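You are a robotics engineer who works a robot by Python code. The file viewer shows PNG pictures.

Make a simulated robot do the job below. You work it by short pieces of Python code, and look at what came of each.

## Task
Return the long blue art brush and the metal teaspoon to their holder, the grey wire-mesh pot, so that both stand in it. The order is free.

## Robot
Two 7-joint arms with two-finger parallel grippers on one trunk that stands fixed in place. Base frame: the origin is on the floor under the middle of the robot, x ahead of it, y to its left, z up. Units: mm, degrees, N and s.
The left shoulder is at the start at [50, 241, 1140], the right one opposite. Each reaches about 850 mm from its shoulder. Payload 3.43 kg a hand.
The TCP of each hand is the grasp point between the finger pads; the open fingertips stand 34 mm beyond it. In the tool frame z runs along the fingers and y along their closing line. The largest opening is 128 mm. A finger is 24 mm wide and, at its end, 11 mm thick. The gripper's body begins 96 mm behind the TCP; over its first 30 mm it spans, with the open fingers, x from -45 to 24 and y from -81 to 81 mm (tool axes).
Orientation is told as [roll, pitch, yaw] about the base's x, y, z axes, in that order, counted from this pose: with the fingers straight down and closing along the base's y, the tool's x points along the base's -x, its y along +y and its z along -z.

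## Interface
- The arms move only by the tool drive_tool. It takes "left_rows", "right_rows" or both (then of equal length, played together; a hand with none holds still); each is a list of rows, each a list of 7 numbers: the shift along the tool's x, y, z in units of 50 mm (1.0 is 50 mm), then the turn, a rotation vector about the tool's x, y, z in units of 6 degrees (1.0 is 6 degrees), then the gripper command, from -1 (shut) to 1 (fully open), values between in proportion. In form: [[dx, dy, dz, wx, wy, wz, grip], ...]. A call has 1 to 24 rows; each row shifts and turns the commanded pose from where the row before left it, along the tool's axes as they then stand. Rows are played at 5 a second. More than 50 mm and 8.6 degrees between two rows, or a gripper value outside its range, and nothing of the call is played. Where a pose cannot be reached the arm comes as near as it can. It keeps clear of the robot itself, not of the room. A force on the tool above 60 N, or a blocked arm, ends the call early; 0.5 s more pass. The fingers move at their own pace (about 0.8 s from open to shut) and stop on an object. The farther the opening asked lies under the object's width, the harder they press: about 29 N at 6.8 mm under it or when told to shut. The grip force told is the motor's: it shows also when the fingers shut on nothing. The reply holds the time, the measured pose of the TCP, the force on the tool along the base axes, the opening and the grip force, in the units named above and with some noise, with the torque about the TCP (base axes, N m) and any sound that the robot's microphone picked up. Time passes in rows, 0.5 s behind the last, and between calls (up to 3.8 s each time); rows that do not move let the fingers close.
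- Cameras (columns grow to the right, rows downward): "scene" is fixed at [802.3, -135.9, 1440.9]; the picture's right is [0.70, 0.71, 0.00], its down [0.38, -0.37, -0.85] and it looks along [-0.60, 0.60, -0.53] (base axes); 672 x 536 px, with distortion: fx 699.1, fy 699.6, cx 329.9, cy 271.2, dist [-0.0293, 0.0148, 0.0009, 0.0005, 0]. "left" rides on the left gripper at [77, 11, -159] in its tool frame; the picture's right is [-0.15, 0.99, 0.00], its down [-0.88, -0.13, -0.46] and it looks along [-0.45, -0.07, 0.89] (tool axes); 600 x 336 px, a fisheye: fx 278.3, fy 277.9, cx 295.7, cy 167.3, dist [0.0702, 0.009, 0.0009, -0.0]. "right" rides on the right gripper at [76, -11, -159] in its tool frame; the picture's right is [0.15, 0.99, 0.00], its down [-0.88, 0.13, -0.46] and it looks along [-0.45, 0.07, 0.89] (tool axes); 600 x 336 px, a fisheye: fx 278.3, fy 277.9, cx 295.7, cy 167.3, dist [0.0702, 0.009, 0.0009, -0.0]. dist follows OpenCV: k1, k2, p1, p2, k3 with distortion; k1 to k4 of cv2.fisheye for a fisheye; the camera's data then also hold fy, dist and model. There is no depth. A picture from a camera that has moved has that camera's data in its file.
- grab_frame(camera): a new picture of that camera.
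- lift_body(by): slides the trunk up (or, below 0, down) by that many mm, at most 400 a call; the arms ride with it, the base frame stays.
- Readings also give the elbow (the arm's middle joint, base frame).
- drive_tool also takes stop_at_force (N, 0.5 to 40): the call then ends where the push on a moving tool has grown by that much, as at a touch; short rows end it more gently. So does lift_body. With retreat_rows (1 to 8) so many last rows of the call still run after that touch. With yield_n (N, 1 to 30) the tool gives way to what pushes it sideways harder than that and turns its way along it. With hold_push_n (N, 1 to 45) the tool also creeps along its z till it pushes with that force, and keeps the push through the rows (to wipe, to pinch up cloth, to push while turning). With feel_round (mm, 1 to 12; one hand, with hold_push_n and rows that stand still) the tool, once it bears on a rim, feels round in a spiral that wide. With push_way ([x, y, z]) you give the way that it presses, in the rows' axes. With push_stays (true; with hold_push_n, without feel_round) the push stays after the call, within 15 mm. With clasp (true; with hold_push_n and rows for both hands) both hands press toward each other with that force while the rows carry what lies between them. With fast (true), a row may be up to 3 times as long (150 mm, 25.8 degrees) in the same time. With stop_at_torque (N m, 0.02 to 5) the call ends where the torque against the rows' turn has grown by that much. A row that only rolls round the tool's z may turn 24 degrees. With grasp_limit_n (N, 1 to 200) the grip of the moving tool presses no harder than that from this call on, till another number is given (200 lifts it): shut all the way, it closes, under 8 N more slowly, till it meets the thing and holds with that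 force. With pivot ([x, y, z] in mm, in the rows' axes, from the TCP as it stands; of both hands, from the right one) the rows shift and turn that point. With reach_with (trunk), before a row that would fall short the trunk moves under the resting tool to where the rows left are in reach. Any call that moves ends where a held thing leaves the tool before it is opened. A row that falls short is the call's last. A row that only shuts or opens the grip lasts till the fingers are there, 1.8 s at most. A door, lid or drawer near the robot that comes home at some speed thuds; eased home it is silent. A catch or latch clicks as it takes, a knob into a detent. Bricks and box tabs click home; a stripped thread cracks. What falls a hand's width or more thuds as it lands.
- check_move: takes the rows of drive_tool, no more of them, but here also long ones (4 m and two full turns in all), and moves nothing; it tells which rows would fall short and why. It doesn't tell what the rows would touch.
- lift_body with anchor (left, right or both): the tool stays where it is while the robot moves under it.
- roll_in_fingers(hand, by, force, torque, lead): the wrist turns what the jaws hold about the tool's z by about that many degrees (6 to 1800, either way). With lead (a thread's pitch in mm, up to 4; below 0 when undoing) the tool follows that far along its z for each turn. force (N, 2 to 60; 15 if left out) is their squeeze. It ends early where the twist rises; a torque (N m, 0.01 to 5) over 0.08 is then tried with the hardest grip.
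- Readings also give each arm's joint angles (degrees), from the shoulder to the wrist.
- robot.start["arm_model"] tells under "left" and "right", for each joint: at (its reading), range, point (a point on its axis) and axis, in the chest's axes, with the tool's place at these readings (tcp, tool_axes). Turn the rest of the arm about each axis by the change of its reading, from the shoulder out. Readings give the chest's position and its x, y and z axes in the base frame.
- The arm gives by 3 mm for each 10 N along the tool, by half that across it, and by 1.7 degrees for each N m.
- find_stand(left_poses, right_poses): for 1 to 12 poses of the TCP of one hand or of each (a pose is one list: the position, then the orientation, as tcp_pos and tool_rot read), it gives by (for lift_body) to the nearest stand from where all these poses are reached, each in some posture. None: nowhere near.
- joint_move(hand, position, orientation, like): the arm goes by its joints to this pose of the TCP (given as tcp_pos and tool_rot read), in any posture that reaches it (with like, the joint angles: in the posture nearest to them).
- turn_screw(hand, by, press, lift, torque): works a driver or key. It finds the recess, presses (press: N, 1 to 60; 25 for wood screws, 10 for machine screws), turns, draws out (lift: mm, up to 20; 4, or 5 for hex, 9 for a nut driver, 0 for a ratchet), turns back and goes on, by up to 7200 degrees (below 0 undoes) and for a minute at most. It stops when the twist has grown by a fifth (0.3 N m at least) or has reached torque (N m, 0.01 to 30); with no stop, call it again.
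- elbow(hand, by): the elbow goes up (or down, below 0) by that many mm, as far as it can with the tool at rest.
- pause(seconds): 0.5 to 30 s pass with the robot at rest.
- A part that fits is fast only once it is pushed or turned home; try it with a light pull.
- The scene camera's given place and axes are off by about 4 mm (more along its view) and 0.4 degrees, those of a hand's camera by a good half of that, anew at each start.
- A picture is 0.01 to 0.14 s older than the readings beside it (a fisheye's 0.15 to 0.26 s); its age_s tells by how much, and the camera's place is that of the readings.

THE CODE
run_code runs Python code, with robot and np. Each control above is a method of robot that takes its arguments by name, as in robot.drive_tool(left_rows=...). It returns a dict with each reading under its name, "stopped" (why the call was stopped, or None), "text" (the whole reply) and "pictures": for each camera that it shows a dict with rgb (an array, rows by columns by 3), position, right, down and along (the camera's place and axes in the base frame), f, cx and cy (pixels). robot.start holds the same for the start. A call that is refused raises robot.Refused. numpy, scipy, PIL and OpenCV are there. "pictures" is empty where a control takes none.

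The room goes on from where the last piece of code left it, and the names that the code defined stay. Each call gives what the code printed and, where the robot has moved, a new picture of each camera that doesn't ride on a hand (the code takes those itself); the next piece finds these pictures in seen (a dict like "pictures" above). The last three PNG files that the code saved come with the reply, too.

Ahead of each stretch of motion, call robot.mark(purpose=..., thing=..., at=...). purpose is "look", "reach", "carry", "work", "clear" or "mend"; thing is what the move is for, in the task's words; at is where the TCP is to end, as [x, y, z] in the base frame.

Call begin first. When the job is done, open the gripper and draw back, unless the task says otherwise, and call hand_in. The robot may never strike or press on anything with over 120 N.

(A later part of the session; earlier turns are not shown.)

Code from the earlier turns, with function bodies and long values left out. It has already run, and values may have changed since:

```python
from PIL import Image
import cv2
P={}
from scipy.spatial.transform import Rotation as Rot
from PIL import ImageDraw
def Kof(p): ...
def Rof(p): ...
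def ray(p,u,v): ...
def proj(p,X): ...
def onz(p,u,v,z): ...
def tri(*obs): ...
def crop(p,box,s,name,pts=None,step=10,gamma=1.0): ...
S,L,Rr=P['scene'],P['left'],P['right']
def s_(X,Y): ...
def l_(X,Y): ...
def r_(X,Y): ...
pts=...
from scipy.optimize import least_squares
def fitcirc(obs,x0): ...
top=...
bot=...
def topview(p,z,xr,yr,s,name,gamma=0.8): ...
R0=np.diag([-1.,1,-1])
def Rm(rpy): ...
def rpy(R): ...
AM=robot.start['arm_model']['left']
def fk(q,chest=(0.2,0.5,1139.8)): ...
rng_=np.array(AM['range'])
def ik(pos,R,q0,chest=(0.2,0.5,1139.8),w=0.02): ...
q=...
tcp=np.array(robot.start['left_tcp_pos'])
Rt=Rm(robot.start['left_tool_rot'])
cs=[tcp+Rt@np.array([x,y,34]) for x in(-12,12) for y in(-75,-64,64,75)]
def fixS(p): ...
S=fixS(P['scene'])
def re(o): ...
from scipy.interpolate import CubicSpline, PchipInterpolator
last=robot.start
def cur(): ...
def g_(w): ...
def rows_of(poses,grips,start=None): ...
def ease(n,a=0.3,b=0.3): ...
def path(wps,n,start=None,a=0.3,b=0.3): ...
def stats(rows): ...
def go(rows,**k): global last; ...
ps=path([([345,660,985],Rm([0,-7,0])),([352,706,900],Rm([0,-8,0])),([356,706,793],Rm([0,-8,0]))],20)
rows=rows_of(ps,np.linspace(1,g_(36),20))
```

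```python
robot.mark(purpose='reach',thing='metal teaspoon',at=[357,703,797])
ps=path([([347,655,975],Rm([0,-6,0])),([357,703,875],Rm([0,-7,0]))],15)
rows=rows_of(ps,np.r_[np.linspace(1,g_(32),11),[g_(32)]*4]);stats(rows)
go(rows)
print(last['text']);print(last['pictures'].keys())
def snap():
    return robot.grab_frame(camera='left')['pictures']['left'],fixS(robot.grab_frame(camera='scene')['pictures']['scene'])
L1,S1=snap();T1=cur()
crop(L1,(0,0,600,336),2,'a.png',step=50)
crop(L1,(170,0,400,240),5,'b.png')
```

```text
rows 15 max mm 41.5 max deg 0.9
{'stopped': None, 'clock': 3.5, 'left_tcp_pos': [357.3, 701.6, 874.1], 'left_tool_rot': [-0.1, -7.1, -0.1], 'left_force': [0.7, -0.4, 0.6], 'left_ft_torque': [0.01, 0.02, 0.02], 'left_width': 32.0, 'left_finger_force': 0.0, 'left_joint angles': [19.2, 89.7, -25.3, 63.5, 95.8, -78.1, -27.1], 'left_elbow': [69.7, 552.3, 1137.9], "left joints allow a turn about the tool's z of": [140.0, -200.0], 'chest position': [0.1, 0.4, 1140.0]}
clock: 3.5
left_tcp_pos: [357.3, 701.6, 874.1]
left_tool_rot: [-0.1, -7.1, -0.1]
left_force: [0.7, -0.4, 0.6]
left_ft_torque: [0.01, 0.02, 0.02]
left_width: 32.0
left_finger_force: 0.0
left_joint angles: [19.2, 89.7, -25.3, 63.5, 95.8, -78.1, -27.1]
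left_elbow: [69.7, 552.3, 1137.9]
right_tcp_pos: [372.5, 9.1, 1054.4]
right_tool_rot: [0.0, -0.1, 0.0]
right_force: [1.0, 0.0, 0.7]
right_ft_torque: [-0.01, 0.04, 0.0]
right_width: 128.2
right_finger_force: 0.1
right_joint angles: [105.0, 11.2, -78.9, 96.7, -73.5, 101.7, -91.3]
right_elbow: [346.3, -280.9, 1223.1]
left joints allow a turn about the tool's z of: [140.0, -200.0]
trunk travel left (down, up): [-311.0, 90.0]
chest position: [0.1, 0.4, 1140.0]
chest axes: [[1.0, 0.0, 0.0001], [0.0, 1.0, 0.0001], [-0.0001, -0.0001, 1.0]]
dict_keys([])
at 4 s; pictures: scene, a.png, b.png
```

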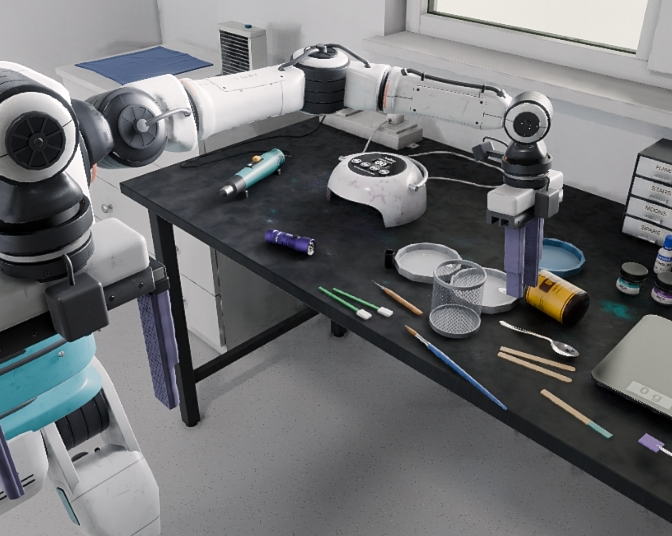

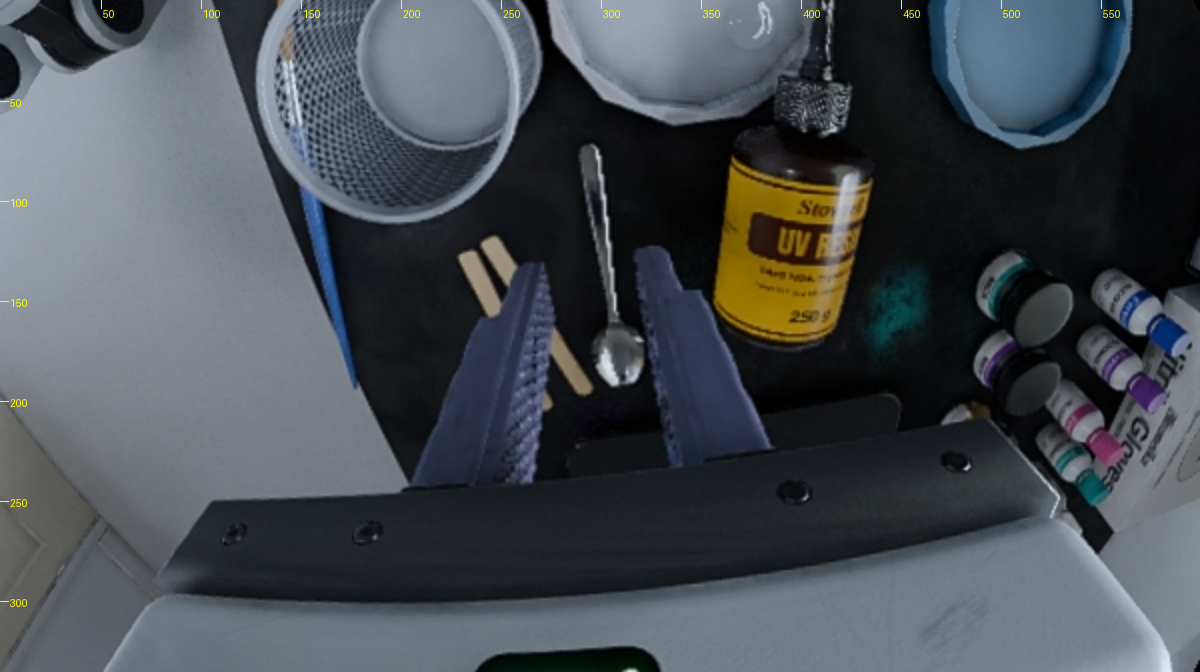

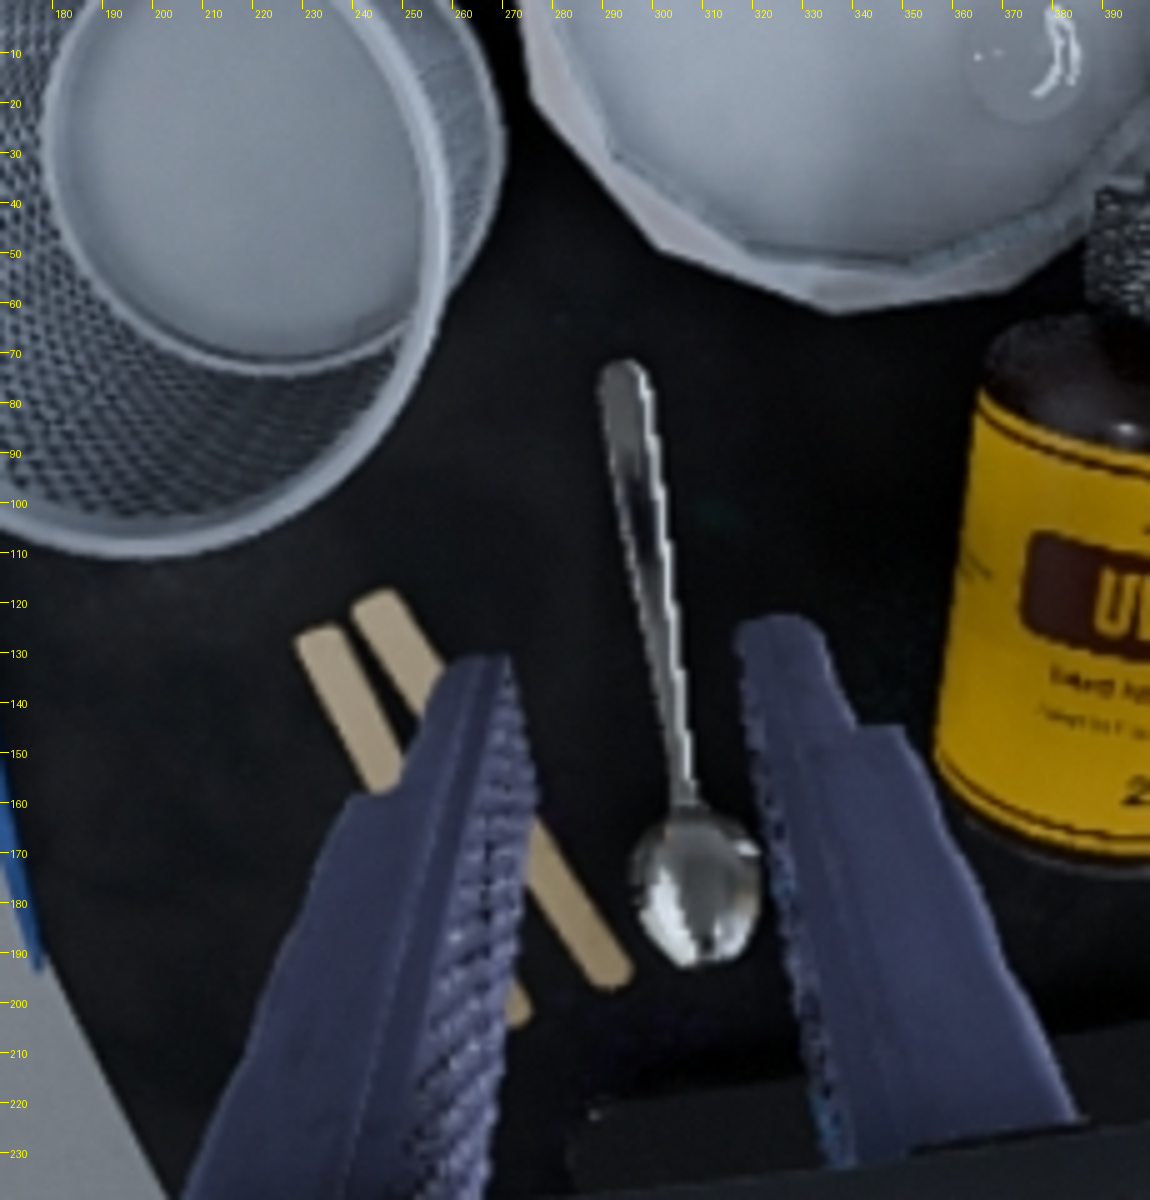

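```python
def m_(X,Y): return (L1,170+X/5-.5,Y/5-.5)
def w_(X,Y): return (L1,X/2-.5,Y/2-.5)
new={'spoon end':m_(621,360),'spoon tip':m_(703,966),'spoon neck':m_(683,800),'stick1':m_(372,591),'stick2':m_(315,626),'stick1b':m_(617,988),'brush end':m_(39,972)}
for k,o in new.items():
    print(k,tri(*re(pts[k]),o),tri(pts[k][1],o),onz(*o,762).round(1))
top2=[w_(265,80),w_(280,150),w_(330,204),w_(400,216),w_(470,186),w_(508,125),w_(510,60),w_(485,8),w_(280,20)]
bot2=[m_(45,150),m_(75,270),m_(160,348),m_(270,372),m_(380,345),m_(480,240),m_(497,140),m_(470,40),m_(70,50)]
print(fitcirc(re(top)+top2,[290,630,850,40]));print(fitcirc(re(bot)+bot2,[290,630,760,40]))
print(fitcirc(top[8:]+top2,[290,630,850,40]));print(fitcirc(bot[8:]+bot2,[290,630,760,40]))
topview(L1,764,(310,500),(660,750),6,'a.png',0.6)
tcp,Rt=T1
cs=[tcp+Rt@np.array([x,y,34]) for x in(-12,12) for y in(-27,-16,16,27)]
crop(S1,(420,120,600,370),5,'c.png',pts=proj(S1,cs))
crop(L1,(230,60,370,200),6,'b.png',pts=proj(L1,cs),gamma=.6)
```

```text
spoon end (array([331. , 705.9, 762.3]), [1.5, 1.7, 1.8, 2.5]) (array([330.8, 706.3, 761.5]), [2.1, 2.1]) [328.6 706.4 762. ]
spoon tip (array([471.1, 704.2, 770.2]), [2.1, 1.7, 0.3, 1.6]) (array([472.5, 704.3, 767.1]), [0.7, 0.7]) [475.8 704.  762. ]
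spoon neck (array([423. , 705.6, 774. ]), [0.7, 0.8, 2.1, 2.3]) (array([422.4, 705.7, 773.5]), [1.6, 1.6]) [427.9 705.2 762. ]
stick1 (array([371.1, 648.5, 761. ]), [0.4, 0.7, 2.6, 2.9]) (array([370.3, 648.5, 759.9]), [1.7, 1.7]) [367.6 649.1 762. ]
stick2 (array([376.4, 634.7, 760.7]), [1.1, 1.1, 2.2, 2.4]) (array([375.9, 634.7, 760. ]), [1.7, 1.7]) [373.2 635.4 762. ]
stick1b (array([480.5, 682.4, 762.5]), [0.3, 1.5, 1.2]) (array([480.8, 682.6, 762.3]), [1.4, 1.4]) [479.3 682.4 762. ]
brush end (array([455.6, 538.2, 761.9]), [0.3, 0.5, 1.8, 2.2]) (array([455.1, 537.8, 761. ]), [1.2, 1.2]) [452.8 538.8 762. ]
(array([280.5, 651.2, 855.7,  39.7]), array([ 0.7, -1.7,  0.2,  0.8, -0.8,  0.3,  2.1,  2.1, -1.8, -1.5, -1.5,
       -0.5,  1.1,  3.9,  1.5, -0.7,  0.4,  0.3,  0. , -2.8, -3.3, -1.9,
        0.1,  1.2,  1.5]))
(array([280.3, 650.6, 768.4,  40.3]), array([ 0.5, -1.4,  0.3,  0.6, -0.1, -0.8,  0.8,  0.6, -0.6, -1.1, -1. ,
       -0.9,  0.7,  1.2,  0.2,  0.8,  1.2, -0.1, -1.8, -1.7, -0. ,  0.6,
        1.5,  0.5]))
(array([280. , 651.3, 857.8,  39.1]), array([ 0.3,  0.3, -1.1, -1.5, -0.4,  2.9,  1.9,  0.9, -0.3, -0.3, -0.2,
       -2.5, -2.6, -1. ,  0.8,  1.7,  1. ]))
(array([280.2, 650.6, 769.2,  40.2]), array([-0. , -0.7, -1. , -1.2,  0.2,  1.3,  0.6,  0.6,  1. , -0.2, -1.8,
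       -1.6,  0.1,  0.7,  1.6,  0.4]))
at 4 s; pictures: a.png, c.png, b.png
```

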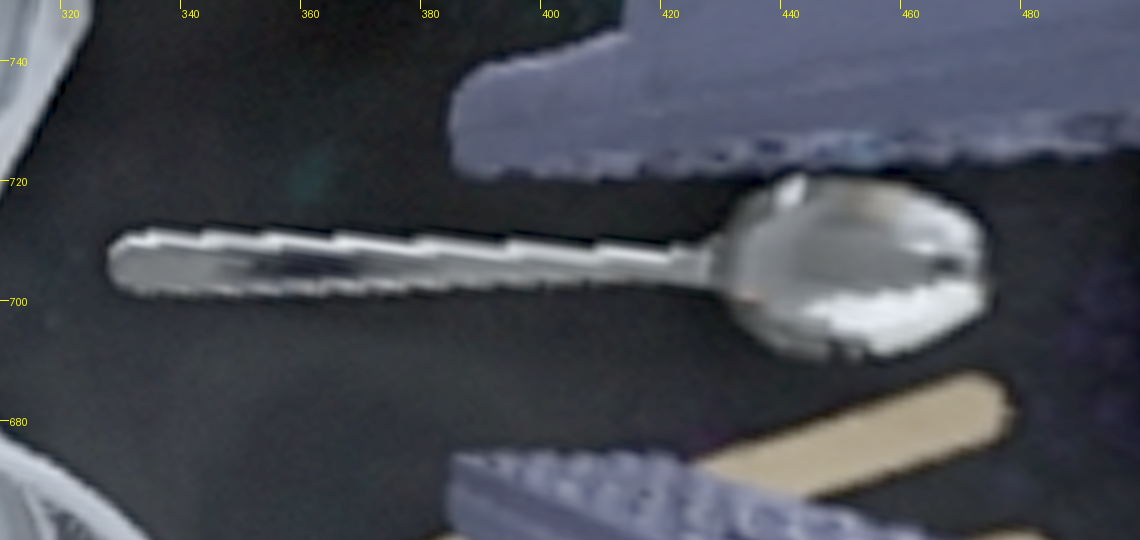

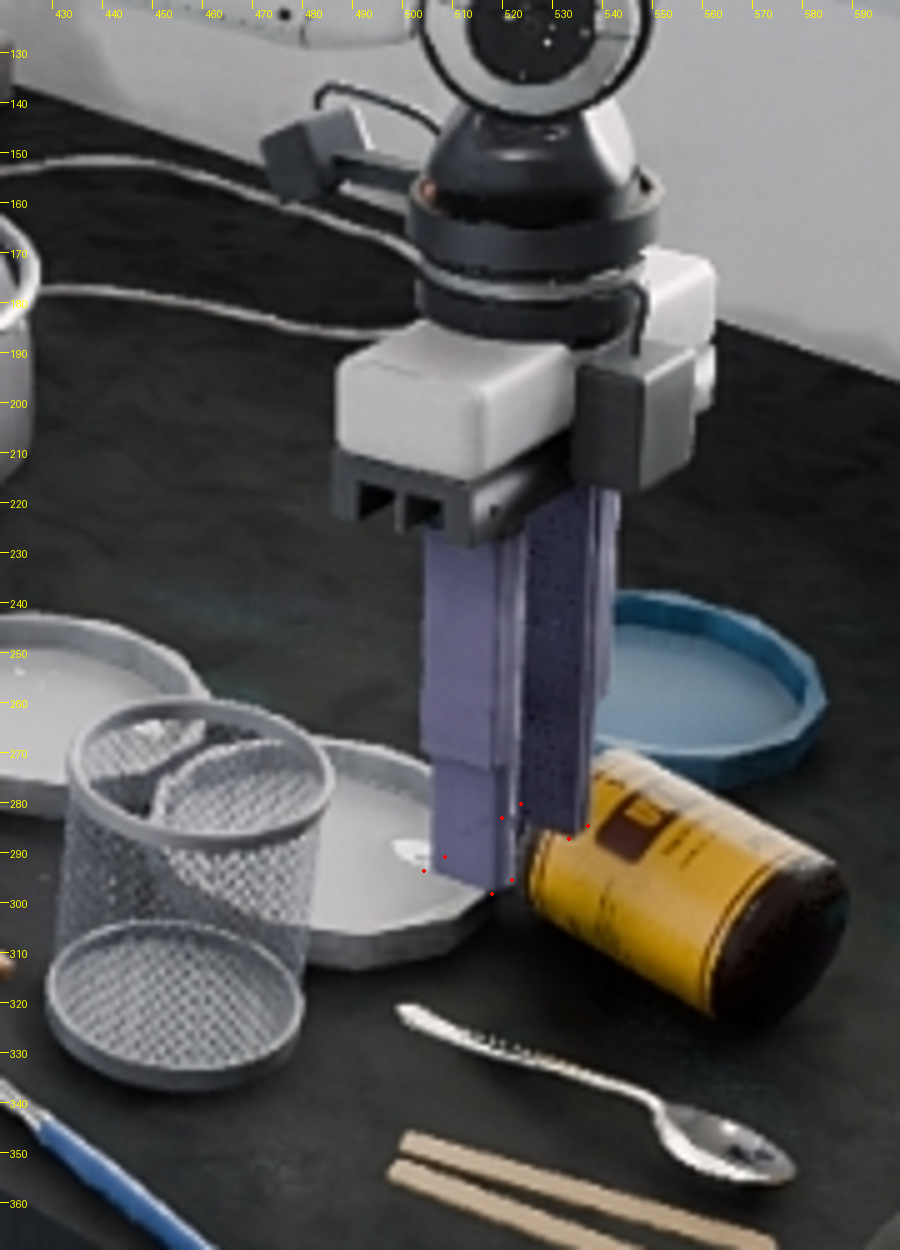

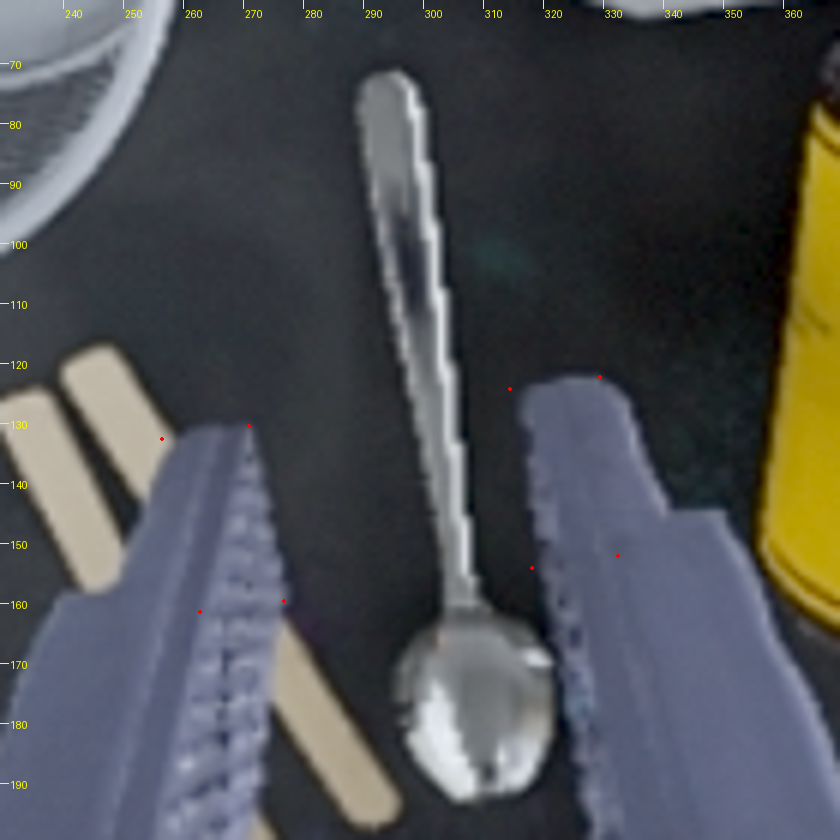

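```python
robot.mark(purpose='reach',thing='metal teaspoon',at=[365.6,705.3,795])
ps=path([([365.6,705.3,802],Rm([0,-4,0]))],6)
go(rows_of(ps,[g_(32)]*6))
p,R=cur()
ps=[(p+(np.array([365.6,705.3,p[2]])-p)*min(1,(i+1)/2)-np.array([0,0,1.2*(i+1)]),R) for i in range(10)]
go(rows_of(ps,[g_(32)]*10),stop_at_force=3)
L2,S2=snap();T2=cur()
crop(L2,(200,60,400,240),5,'b.png',gamma=.6)
crop(S2,(470,280,600,380),8,'c.png')
```

```text
{'stopped': None, 'clock': 5.2, 'left_tcp_pos': [366.4, 705.1, 800.6], 'left_tool_rot': [0.0, -3.9, -0.2], 'left_force': [-0.4, -0.6, 0.0], 'left_ft_torque': [0.0, 0.04, 0.01], 'left_width': 32.0, 'left_finger_force': 0.1, 'left_joint angles': [26.3, 76.3, -26.1, 53.3, 81.6, -80.0, -30.5], 'left_elbow': [103.1, 540.1, 1074.5], "left joints allow a turn about the tool's z of": [140.0, -200.0], 'chest position': [0.3, 0.5, 1140.0]}
{'stopped': "stopped in row 9 (left hand): the force on the tool changed by as much as was asked; the commanded pose now lies on the row's line, as far along as the tool got", 'clock': 7.5, 'left_tcp_pos': [363.8, 706.6, 793.7], 'left_tool_rot': [0.0, -3.9, -0.2], 'left_force': [0.2, -0.2, 0.4], 'left_ft_torque': [-0.02, -0.01, -0.04], 'left_width': 32.0, 'left_finger_force': 0.2, 'left_joint angles': [25.2, 76.2, -26.0, 53.2, 82.0, -79.0, -30.7], 'left_elbow': [102.5, 538.7, 1074.4], "left joints allow a turn about the tool's z of": [140.0, -200.0], 'chest position': [0.2, 0.4, 1139.9]}
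at 7 s; pictures: scene, b.png, c.png
```

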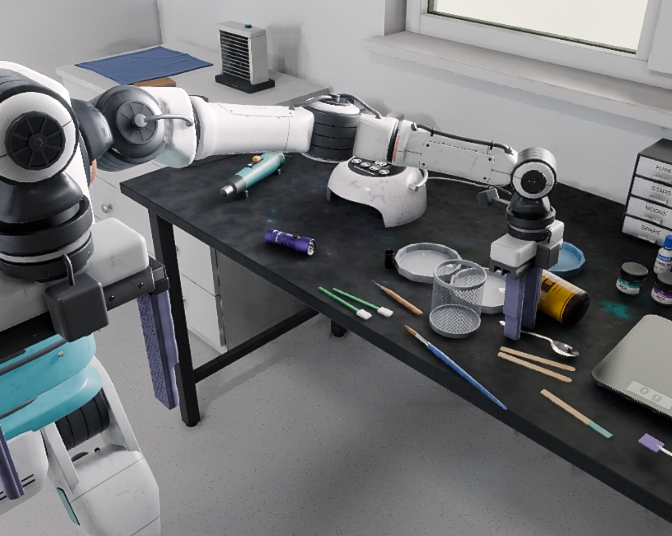

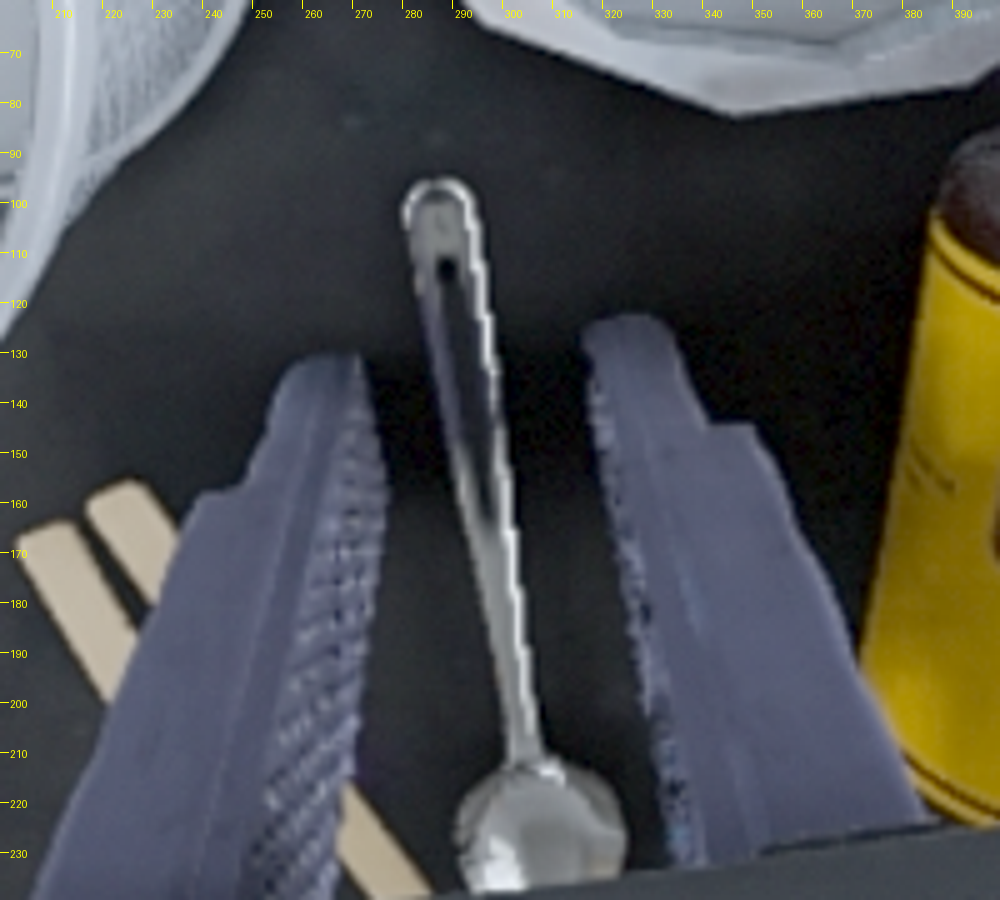

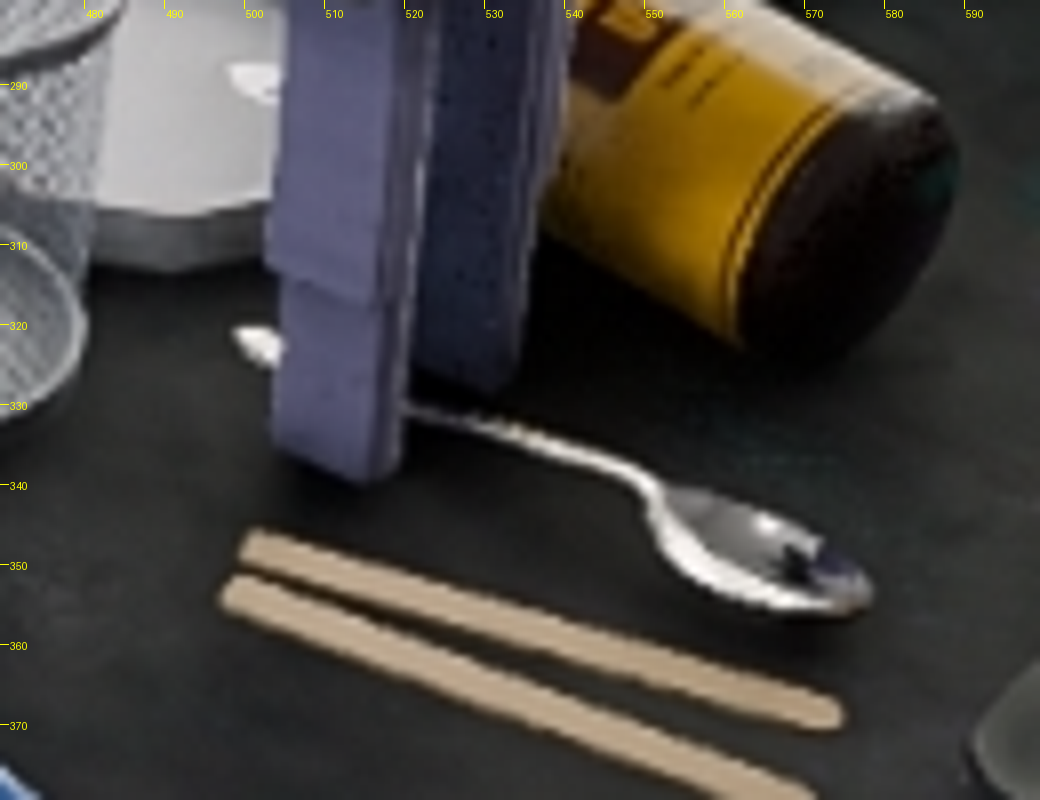

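```python
go([[0,0,0,0,0,0,-1]]*2)
Tg=cur()
if 5<last['left_width']<13:
    robot.mark(purpose='carry',thing='metal teaspoon',at=[285,640,875])
    p,R=cur()
    ps=path([(p+np.array([4,0,70]),R)],6,a=.5,b=.3)
    go(rows_of(ps,[-1]*6))
L3,S3=snap();T3=cur()
crop(L3,(200,60,400,260),5,'b.png',gamma=.6)
crop(S3,(470,240,600,380),7,'c.png')
```

```text
{'stopped': None, 'clock': 8.7, 'left_tcp_pos': [363.7, 706.6, 793.9], 'left_tool_rot': [0.0, -3.9, -0.2], 'left_force': [-0.2, 0.1, 0.5], 'left_mean force': [0.14, 0.14, 0.33], 'left_ft_torque': [0.01, 0.0, -0.01], 'left_width': 7.1, 'left_finger_force': 29.1, 'left_joint angles': [25.2, 76.2, -26.0, 53.2, 82.0, -79.0, -30.7], 'left_elbow': [102.5, 538.7, 1074.4], "left joints allow a turn about the tool's z of": [140.0, -200.0], 'chest position': [0.2, 0.5, 1140.0]}
{'stopped': None, 'clock': 10.1, 'left_tcp_pos': [369.1, 706.9, 865.1], 'left_tool_rot': [0.0, -3.9, -0.2], 'left_force': [-0.2, -0.1, -0.6], 'left_ft_torque': [-0.03, 0.03, -0.01], 'left_width': 7.1, 'left_finger_force': 29.0, 'left_joint angles': [31.6, 79.7, -24.1, 56.7, 80.2, -88.3, -28.8], 'left_elbow': [98.9, 544.3, 1096.9], "left joints allow a turn about the tool's z of": [140.0, -200.0], 'chest position': [0.2, 0.5, 1140.0]}
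at 10 s; pictures: scene, b.png, c.png
```

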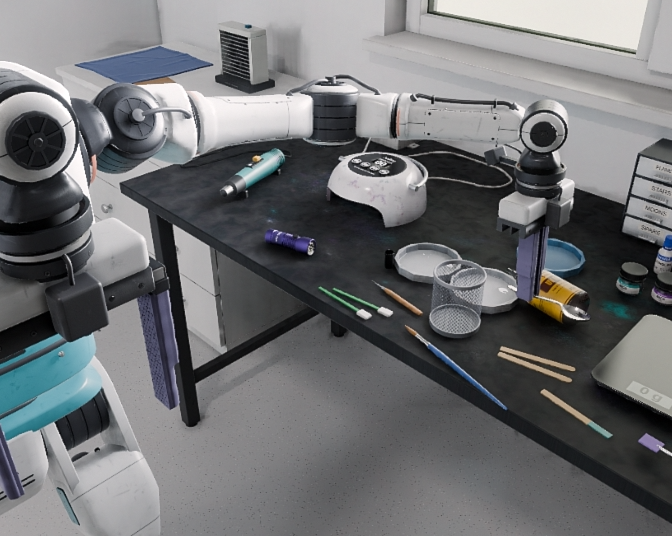

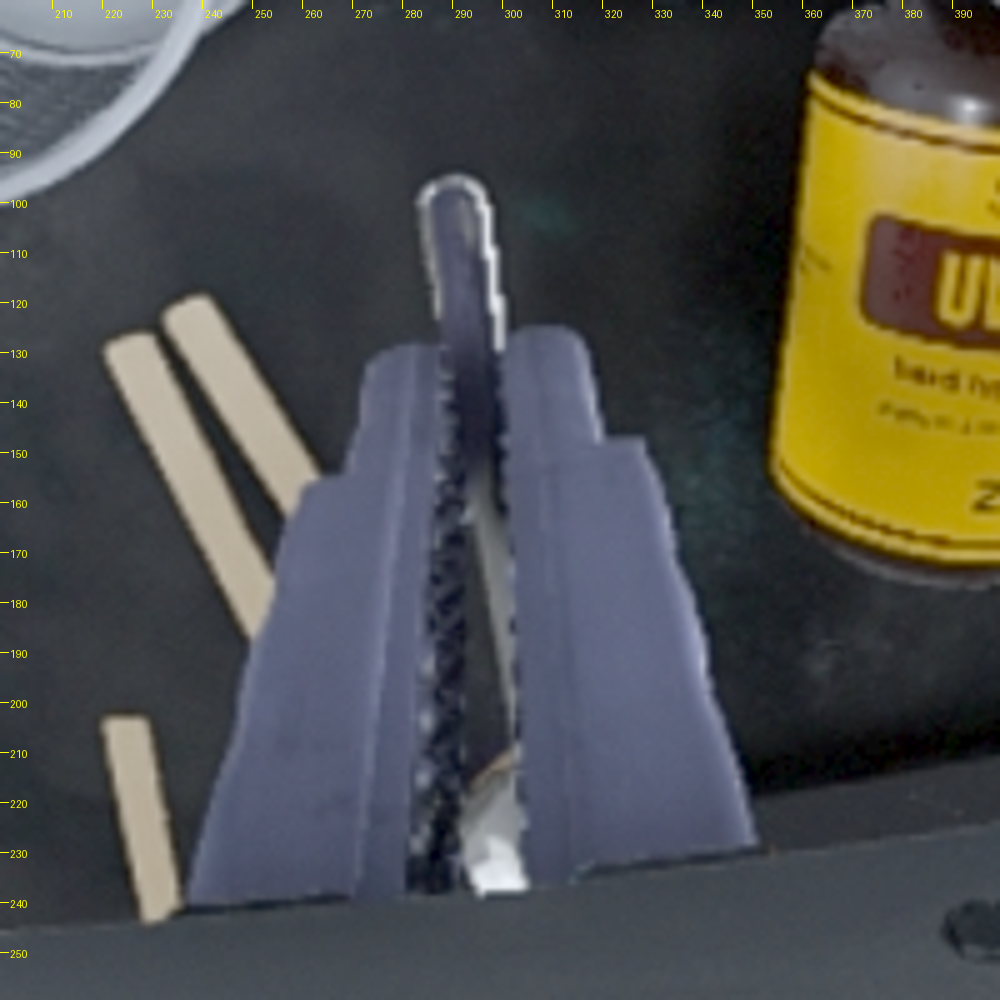

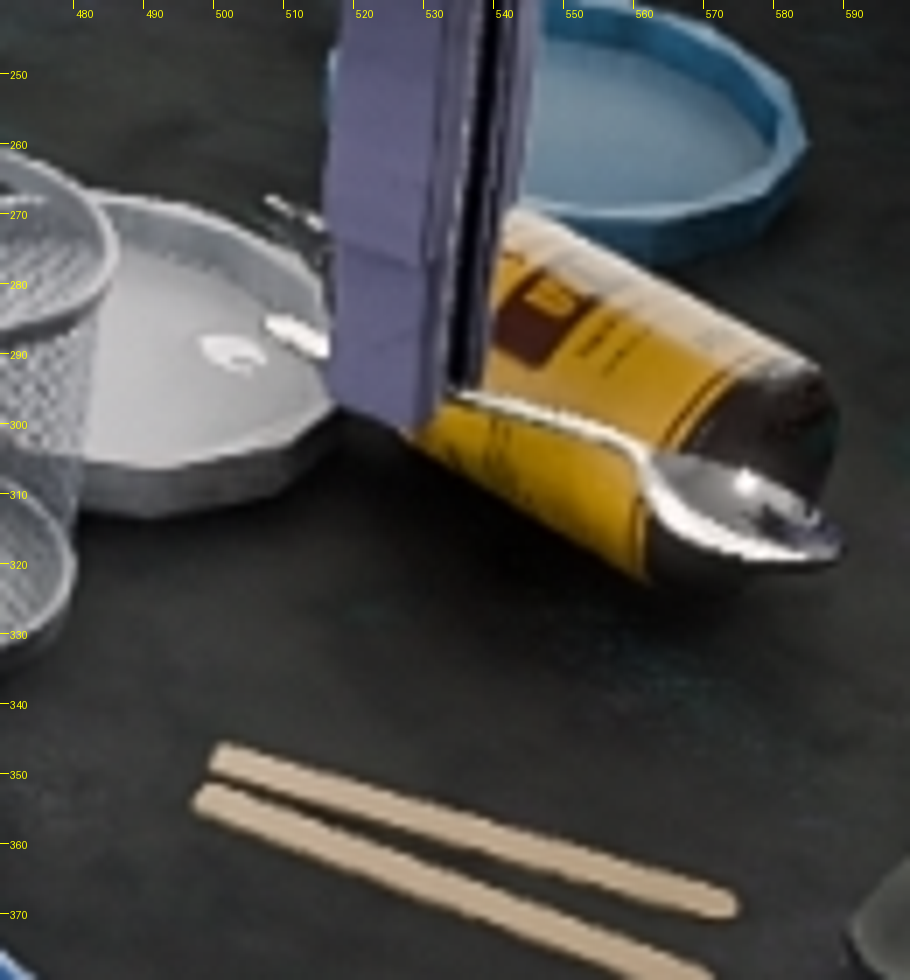

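```python
p,R=Tg
sp=[R.T@(np.array(x)-p) for x in [(329.5,706.6,761.5),(422.5,706.4,773.5),(472,706.2,768)]]
print(np.round(sp,1))
p,R=T3
print(proj(S3,[p+R@x for x in sp]),[(470+X/7-.5,240+Y/7-.5) for X,Y in [(265,320),(640,452),(840,552)]])
POT=np.array([280.5,651.0])
def uv_(yaw): 
    a=np.radians(yaw);return np.array([np.cos(a),np.sin(a),0]),np.array([-np.sin(a),np.cos(a),0])
def pose_tip(tip,along,lat,z,pitch,yaw,roll=0):
    u,v=uv_(yaw);R=Rm([roll,pitch,yaw]);return np.r_[POT,z]+along*u+lat*v-R@tip,R
pre=pose_tip(sp[2],4,0,880,65,-65);fin=pose_tip(sp[2],26,0,762,65,-65)
print(pre[0],fin[0])
ps=path([([350,690,975],Rm([0,25,-27])),pre],18)
for p,R in ps: print(p.round(0),rpy(R).round(0),(p+R@sp[2]).round(0),(p+R@sp[0]).round(0))
rows=rows_of(ps,[-1]*18);stats(rows)
ps2=path([fin],6,start=pre)
print(robot.check_move(left_rows=rows_of(ps+ps2,[-1]*24))['text'])
```

```text
[[ 3.630e+01 -1.000e-01  3.000e+01]
 [-5.730e+01  0.000e+00  2.440e+01]
 [-1.063e+02 -0.000e+00  3.320e+01]]
[[507.6322056  285.21541589]
 [561.28168413 302.91807888]
 [590.8520648  319.88381192]] [(507.35714285714283, 285.2142857142857), (560.9285714285714, 304.07142857142856), (589.5, 318.3571428571429)]
[275.94530375 660.81953946 990.36347223] [285.2429055  640.88076814 872.36347223]
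[369. 707. 868.] [-0. -3. -1.] [477. 705. 841.] [335. 707. 836.]
[369. 706. 876.] [ 0. -2. -2.] [476. 702. 846.] [333. 707. 845.]
[368. 704. 889.] [ 0.  1. -4.] [473. 696. 855.] [331. 707. 859.]
[366. 702. 907.] [ 0.  4. -8.] [469. 689. 866.] [328. 708. 880.]
[364. 700. 929.] [  0.   9. -12.] [461. 679. 880.] [324. 708. 905.]
[360. 697. 951.] [ -0.  14. -17.] [450. 669. 892.] [319. 709. 930.]
[355. 693. 967.] [  0.  20. -22.] [437. 660. 900.] [314. 710. 951.]
[350. 690. 975.] [  0.  25. -27.] [423. 652. 900.] [309. 711. 963.]
[344. 686. 979.] [ -0.  31. -32.] [407. 646. 896.] [304. 711. 972.]
[336. 683. 982.] [  0.  36. -37.] [389. 642. 893.] [299. 711. 979.]
[327. 679. 985.] [  0.  42. -43.] [369. 640. 889.] [293. 711. 987.]
[317. 675. 987.] [ -0.  47. -48.] [349. 639. 887.] [286. 709. 993.]
[306. 671. 989.] [  0.  52. -53.] [329. 640. 884.] [278. 707. 999.]
[296. 667. 990.] [  0.  57. -57.] [312. 642. 882.] [ 271.  705. 1004.]
[287. 664. 990.] [  0.  60. -61.] [299. 644. 881.] [ 266.  703. 1007.]
[281. 662. 990.] [  0.  63. -63.] [289. 646. 881.] [ 261.  701. 1009.]
[277. 661. 990.] [  0.  64. -65.] [284. 647. 880.] [ 259.  700. 1010.]
[276. 661. 990.] [ -0.  65. -65.] [282. 647. 880.] [ 258.  699. 1011.]
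rows 18 max mm 22.5 max deg 7.5
every row is in reach
at 10 s; pictures: scene
```

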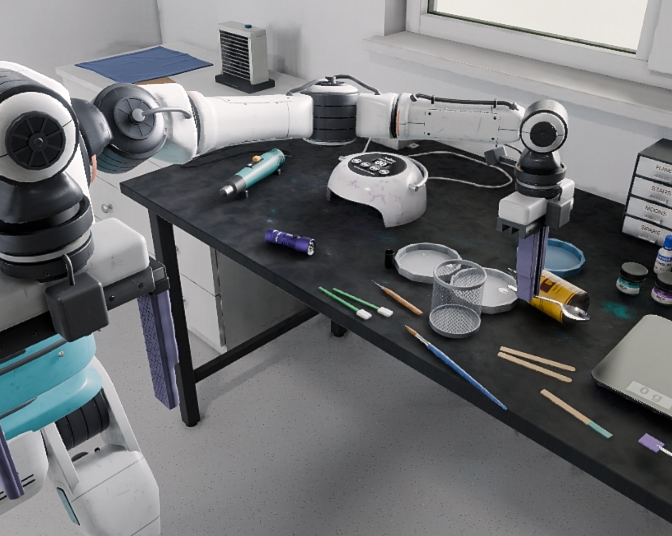

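```python
go(rows)
L4,S4=snap();T4=cur();p,R=T4
rim=[np.r_[POT+39.5*np.array([np.cos(a),np.sin(a)]),856] for a in np.linspace(0,6.28,24)]
crop(L4,(0,0,600,336),2,'b.png',gamma=.7,step=50,pts=proj(L4,[p+R@x for x in sp]+rim))
crop(S4,(400,150,560,350),5,'c.png',pts=proj(S4,[p+R@x for x in sp]+rim))
```

```text
{'stopped': None, 'clock': 16.5, 'left_tcp_pos': [274.7, 659.7, 990.2], 'left_tool_rot': [-0.1, 65.0, -64.9], 'left_force': [-0.3, -0.2, 0.1], 'left_ft_torque': [0.04, -0.01, 0.0], 'left_width': 7.1, 'left_finger_force': 29.2, 'left_joint angles': [34.6, 4.4, 41.9, 107.7, -77.4, -86.7, -142.5], 'left_elbow': [236.5, 275.9, 897.0], "left joints allow a turn about the tool's z of": [30.0, -310.0], 'chest position': [-0.3, -0.0, 1141.0]}
at 16 s; pictures: scene, b.png, c.png
```

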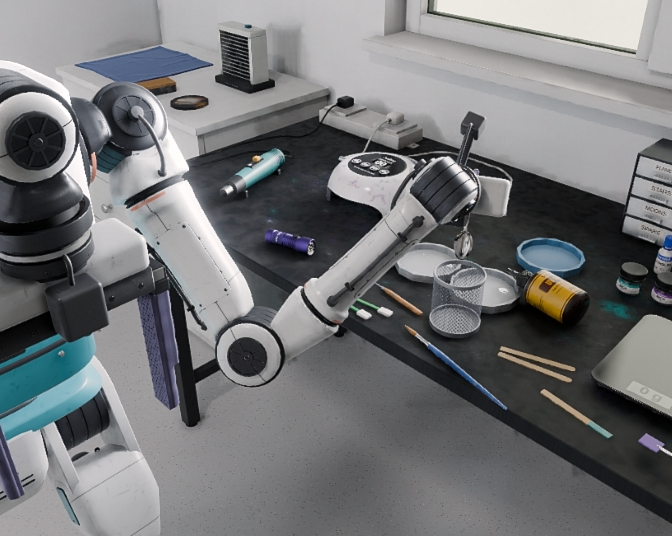

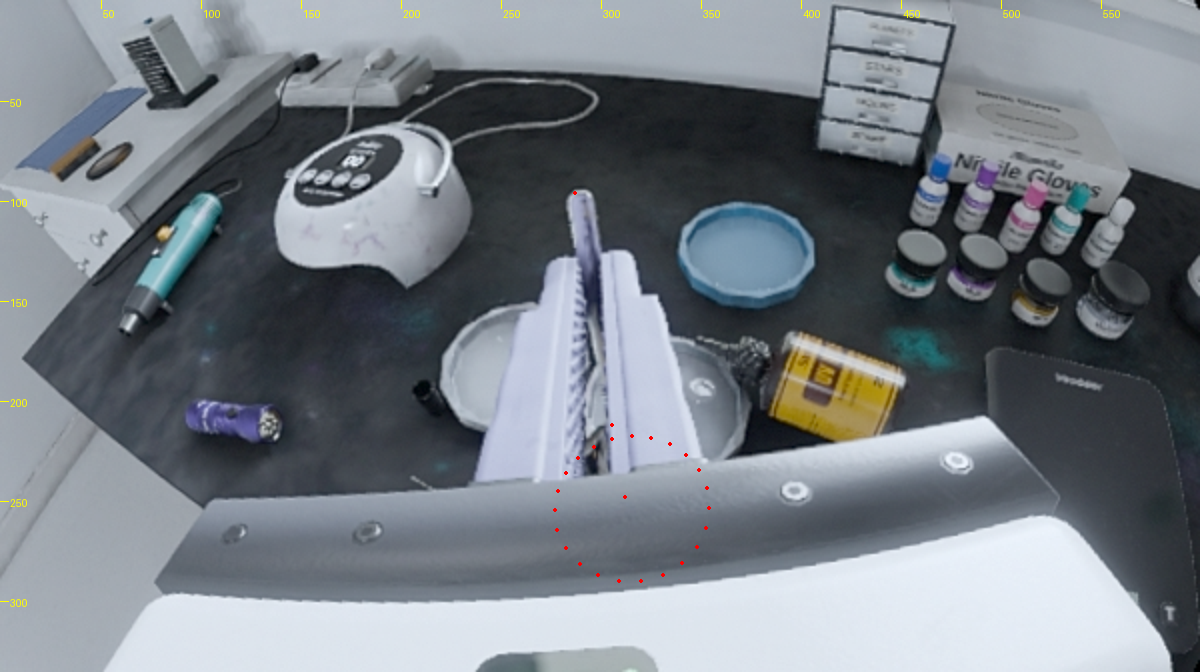

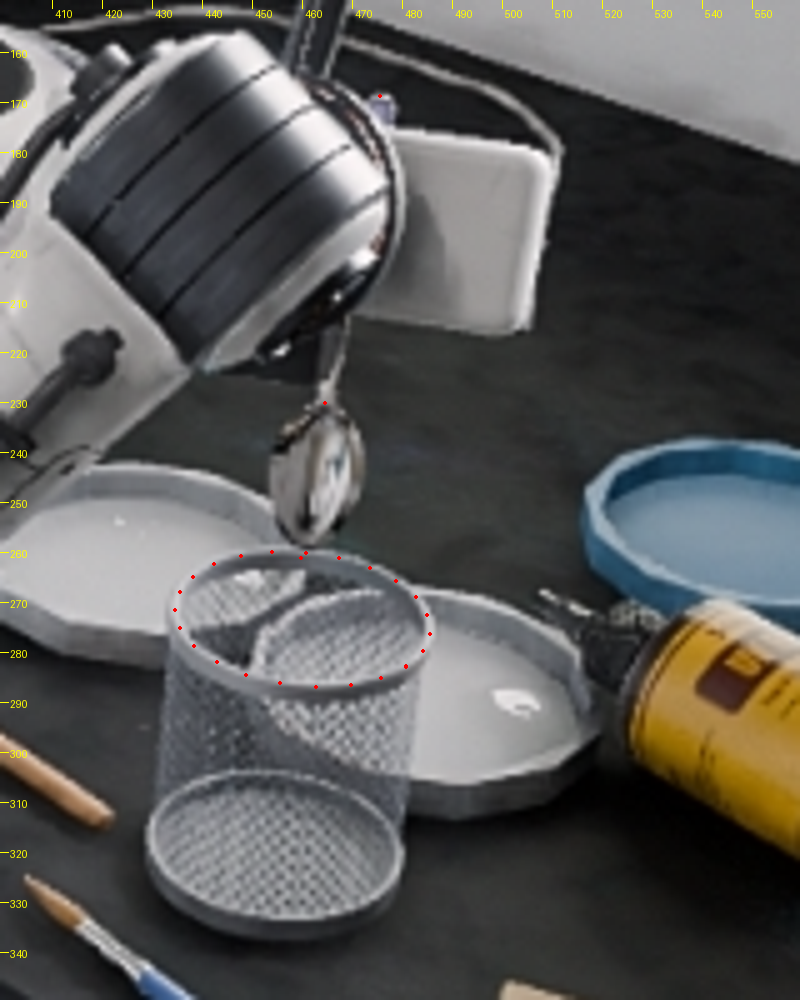

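```python
sp[2]=np.array([-104,0,33.])
a=pose_tip(sp[2],24,0,772,65,-65)
go(rows_of(path([a],8),[-1]*8))
b=pose_tip(sp[2],26,0,759,65,-65)
go(rows_of(path([b],7,a=0,b=0),[-1]*7),stop_at_force=2)
L5,S5=snap();T5=cur();p,R=T5
print(p+R@sp[2])
crop(L5,(170,50,430,270),4,'b.png',gamma=.9,step=20,pts=proj(L5,[p+R@x for x in sp]+rim))
crop(S5,(400,200,560,370),5,'c.png',pts=proj(S5,[p+R@x for x in sp]+rim))
```

```text
{'stopped': None, 'clock': 18.3, 'left_tcp_pos': [286.9, 640.9, 880.4], 'left_tool_rot': [-0.1, 65.1, -65.1], 'left_force': [-0.2, -0.6, -0.8], 'left_ft_torque': [0.02, -0.03, 0.02], 'left_width': 7.1, 'left_finger_force': 29.1, 'left_joint angles': [24.2, -2.4, 43.3, 101.0, -76.8, -81.4, -124.2], 'left_elbow': [190.2, 240.4, 864.4], "left joints allow a turn about the tool's z of": [50.0, -290.0], 'chest position': [-0.3, 0.1, 1141.0]}
{'stopped': "stopped in row 7 (left hand): the force on the tool changed by as much as was asked; the commanded pose now lies on the row's line, as far along as the tool got", 'clock': 20.2, 'left_tcp_pos': [283.6, 641.1, 871.0], 'left_tool_rot': [-0.1, 65.0, -65.1], 'left_force': [-0.9, -0.6, 0.6], 'left_ft_torque': [-0.02, 0.0, 0.04], 'left_width': 7.2, 'left_finger_force': 29.3, 'left_joint angles': [23.4, -2.6, 43.6, 100.5, -76.5, -80.9, -123.1], 'left_elbow': [183.8, 239.4, 861.7], "left joints allow a turn about the tool's z of": [50.0, -290.0], 'chest position': [-0.3, -0.0, 1141.0]}
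[289.46086408 628.33705361 762.79760875]
at 20 s; pictures: scene, b.png, c.png
```

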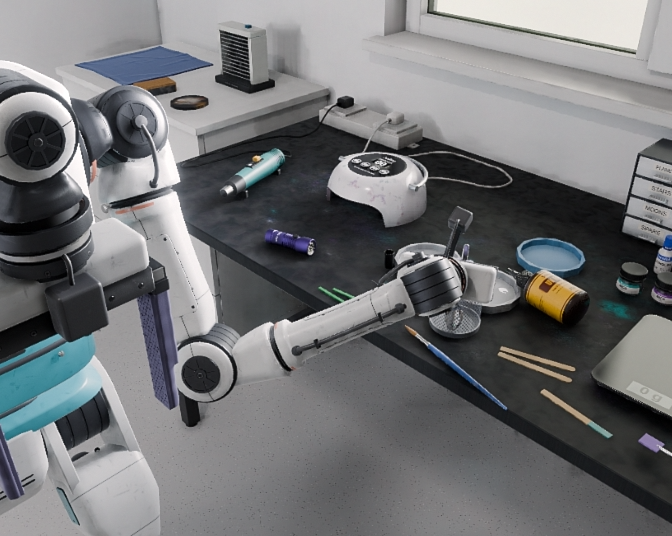

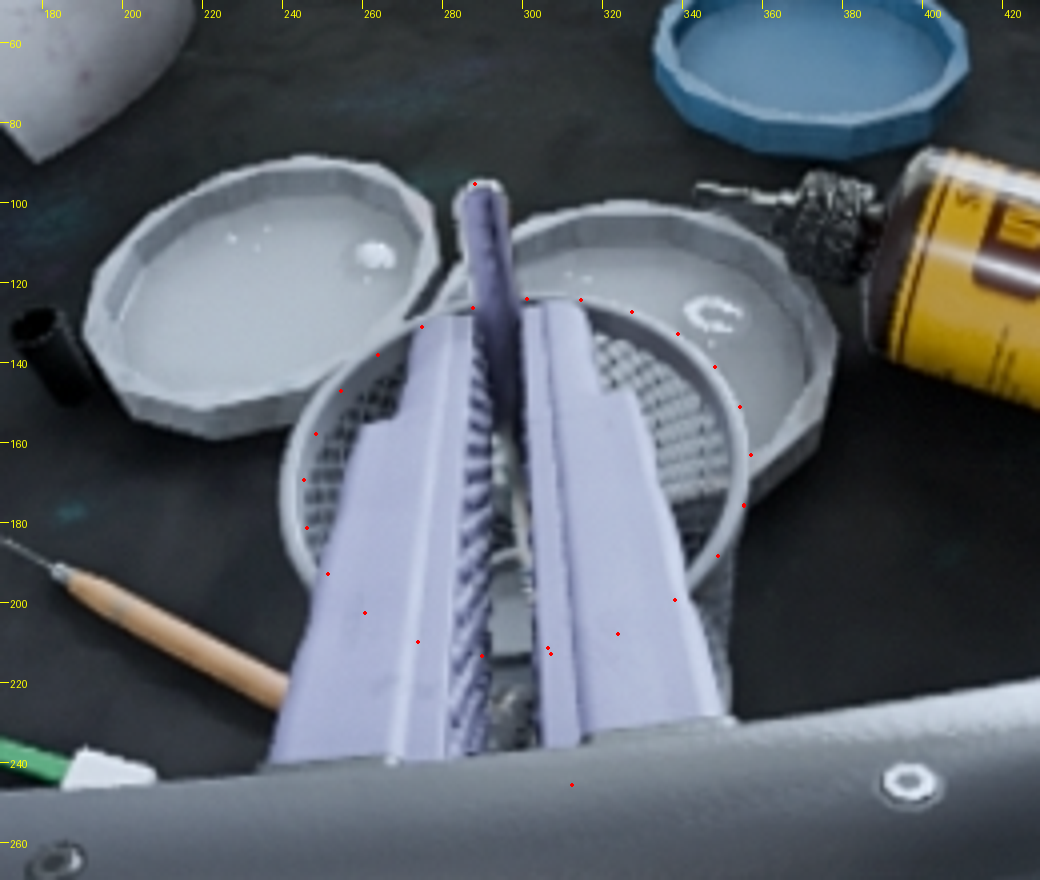

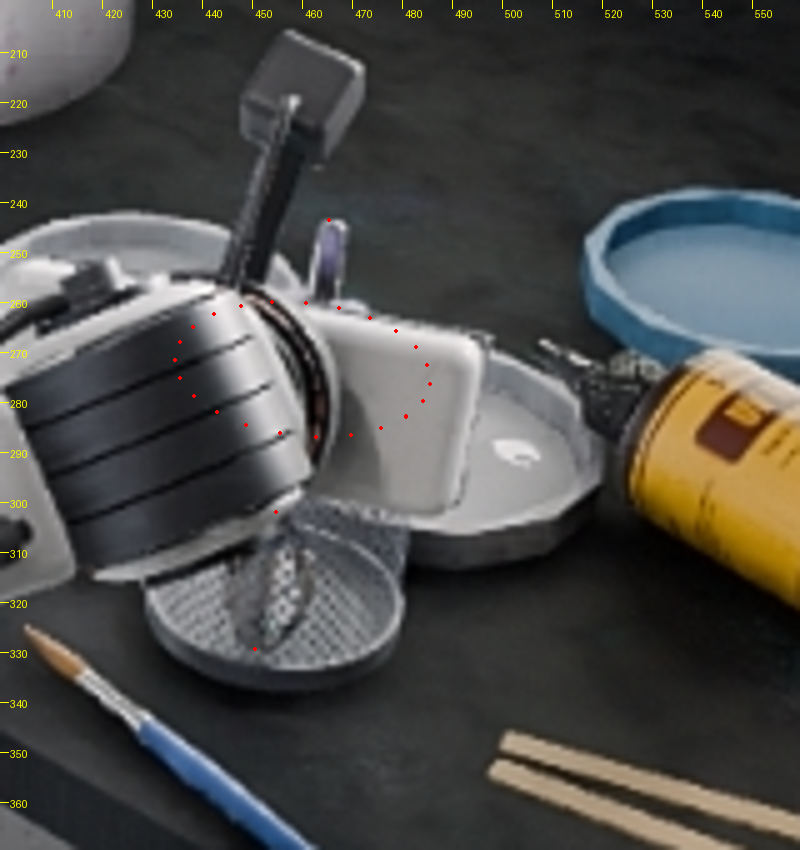

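```python
p,R=cur();u,v=uv_(-65)
tgt=p+35*u+np.array([0,0,55])
robot.mark(purpose='clear',thing='metal teaspoon',at=[float(x) for x in tgt])
go([[0,0,0,0,0,0,g_(18)]]*2+rows_of(path([(tgt,R)],5),[g_(18)]*3+[g_(24),g_(30)]))
L6,S6=snap();T6=cur()
crop(L6,(170,50,430,270),4,'b.png',gamma=.9,step=20,pts=proj(L6,rim))
crop(S6,(400,200,560,370),5,'c.png',pts=proj(S6,rim))
```

```text
{'stopped': None, 'clock': 22.5, 'left_tcp_pos': [300.1, 610.3, 927.2], 'left_tool_rot': [0.2, 64.9, -64.7], 'left_force': [0.3, 0.0, 0.6], 'left_ft_torque': [0.0, 0.02, -0.01], 'left_width': 30.5, 'left_finger_force': 0.0, 'left_joint angles': [28.5, -4.4, 38.6, 105.7, -81.6, -86.7, -129.9], 'left_elbow': [213.3, 231.2, 877.1], "left joints allow a turn about the tool's z of": [40.0, -300.0], 'chest position': [-0.3, -0.0, 1141.0]}
at 23 s; pictures: scene, b.png, c.png
```

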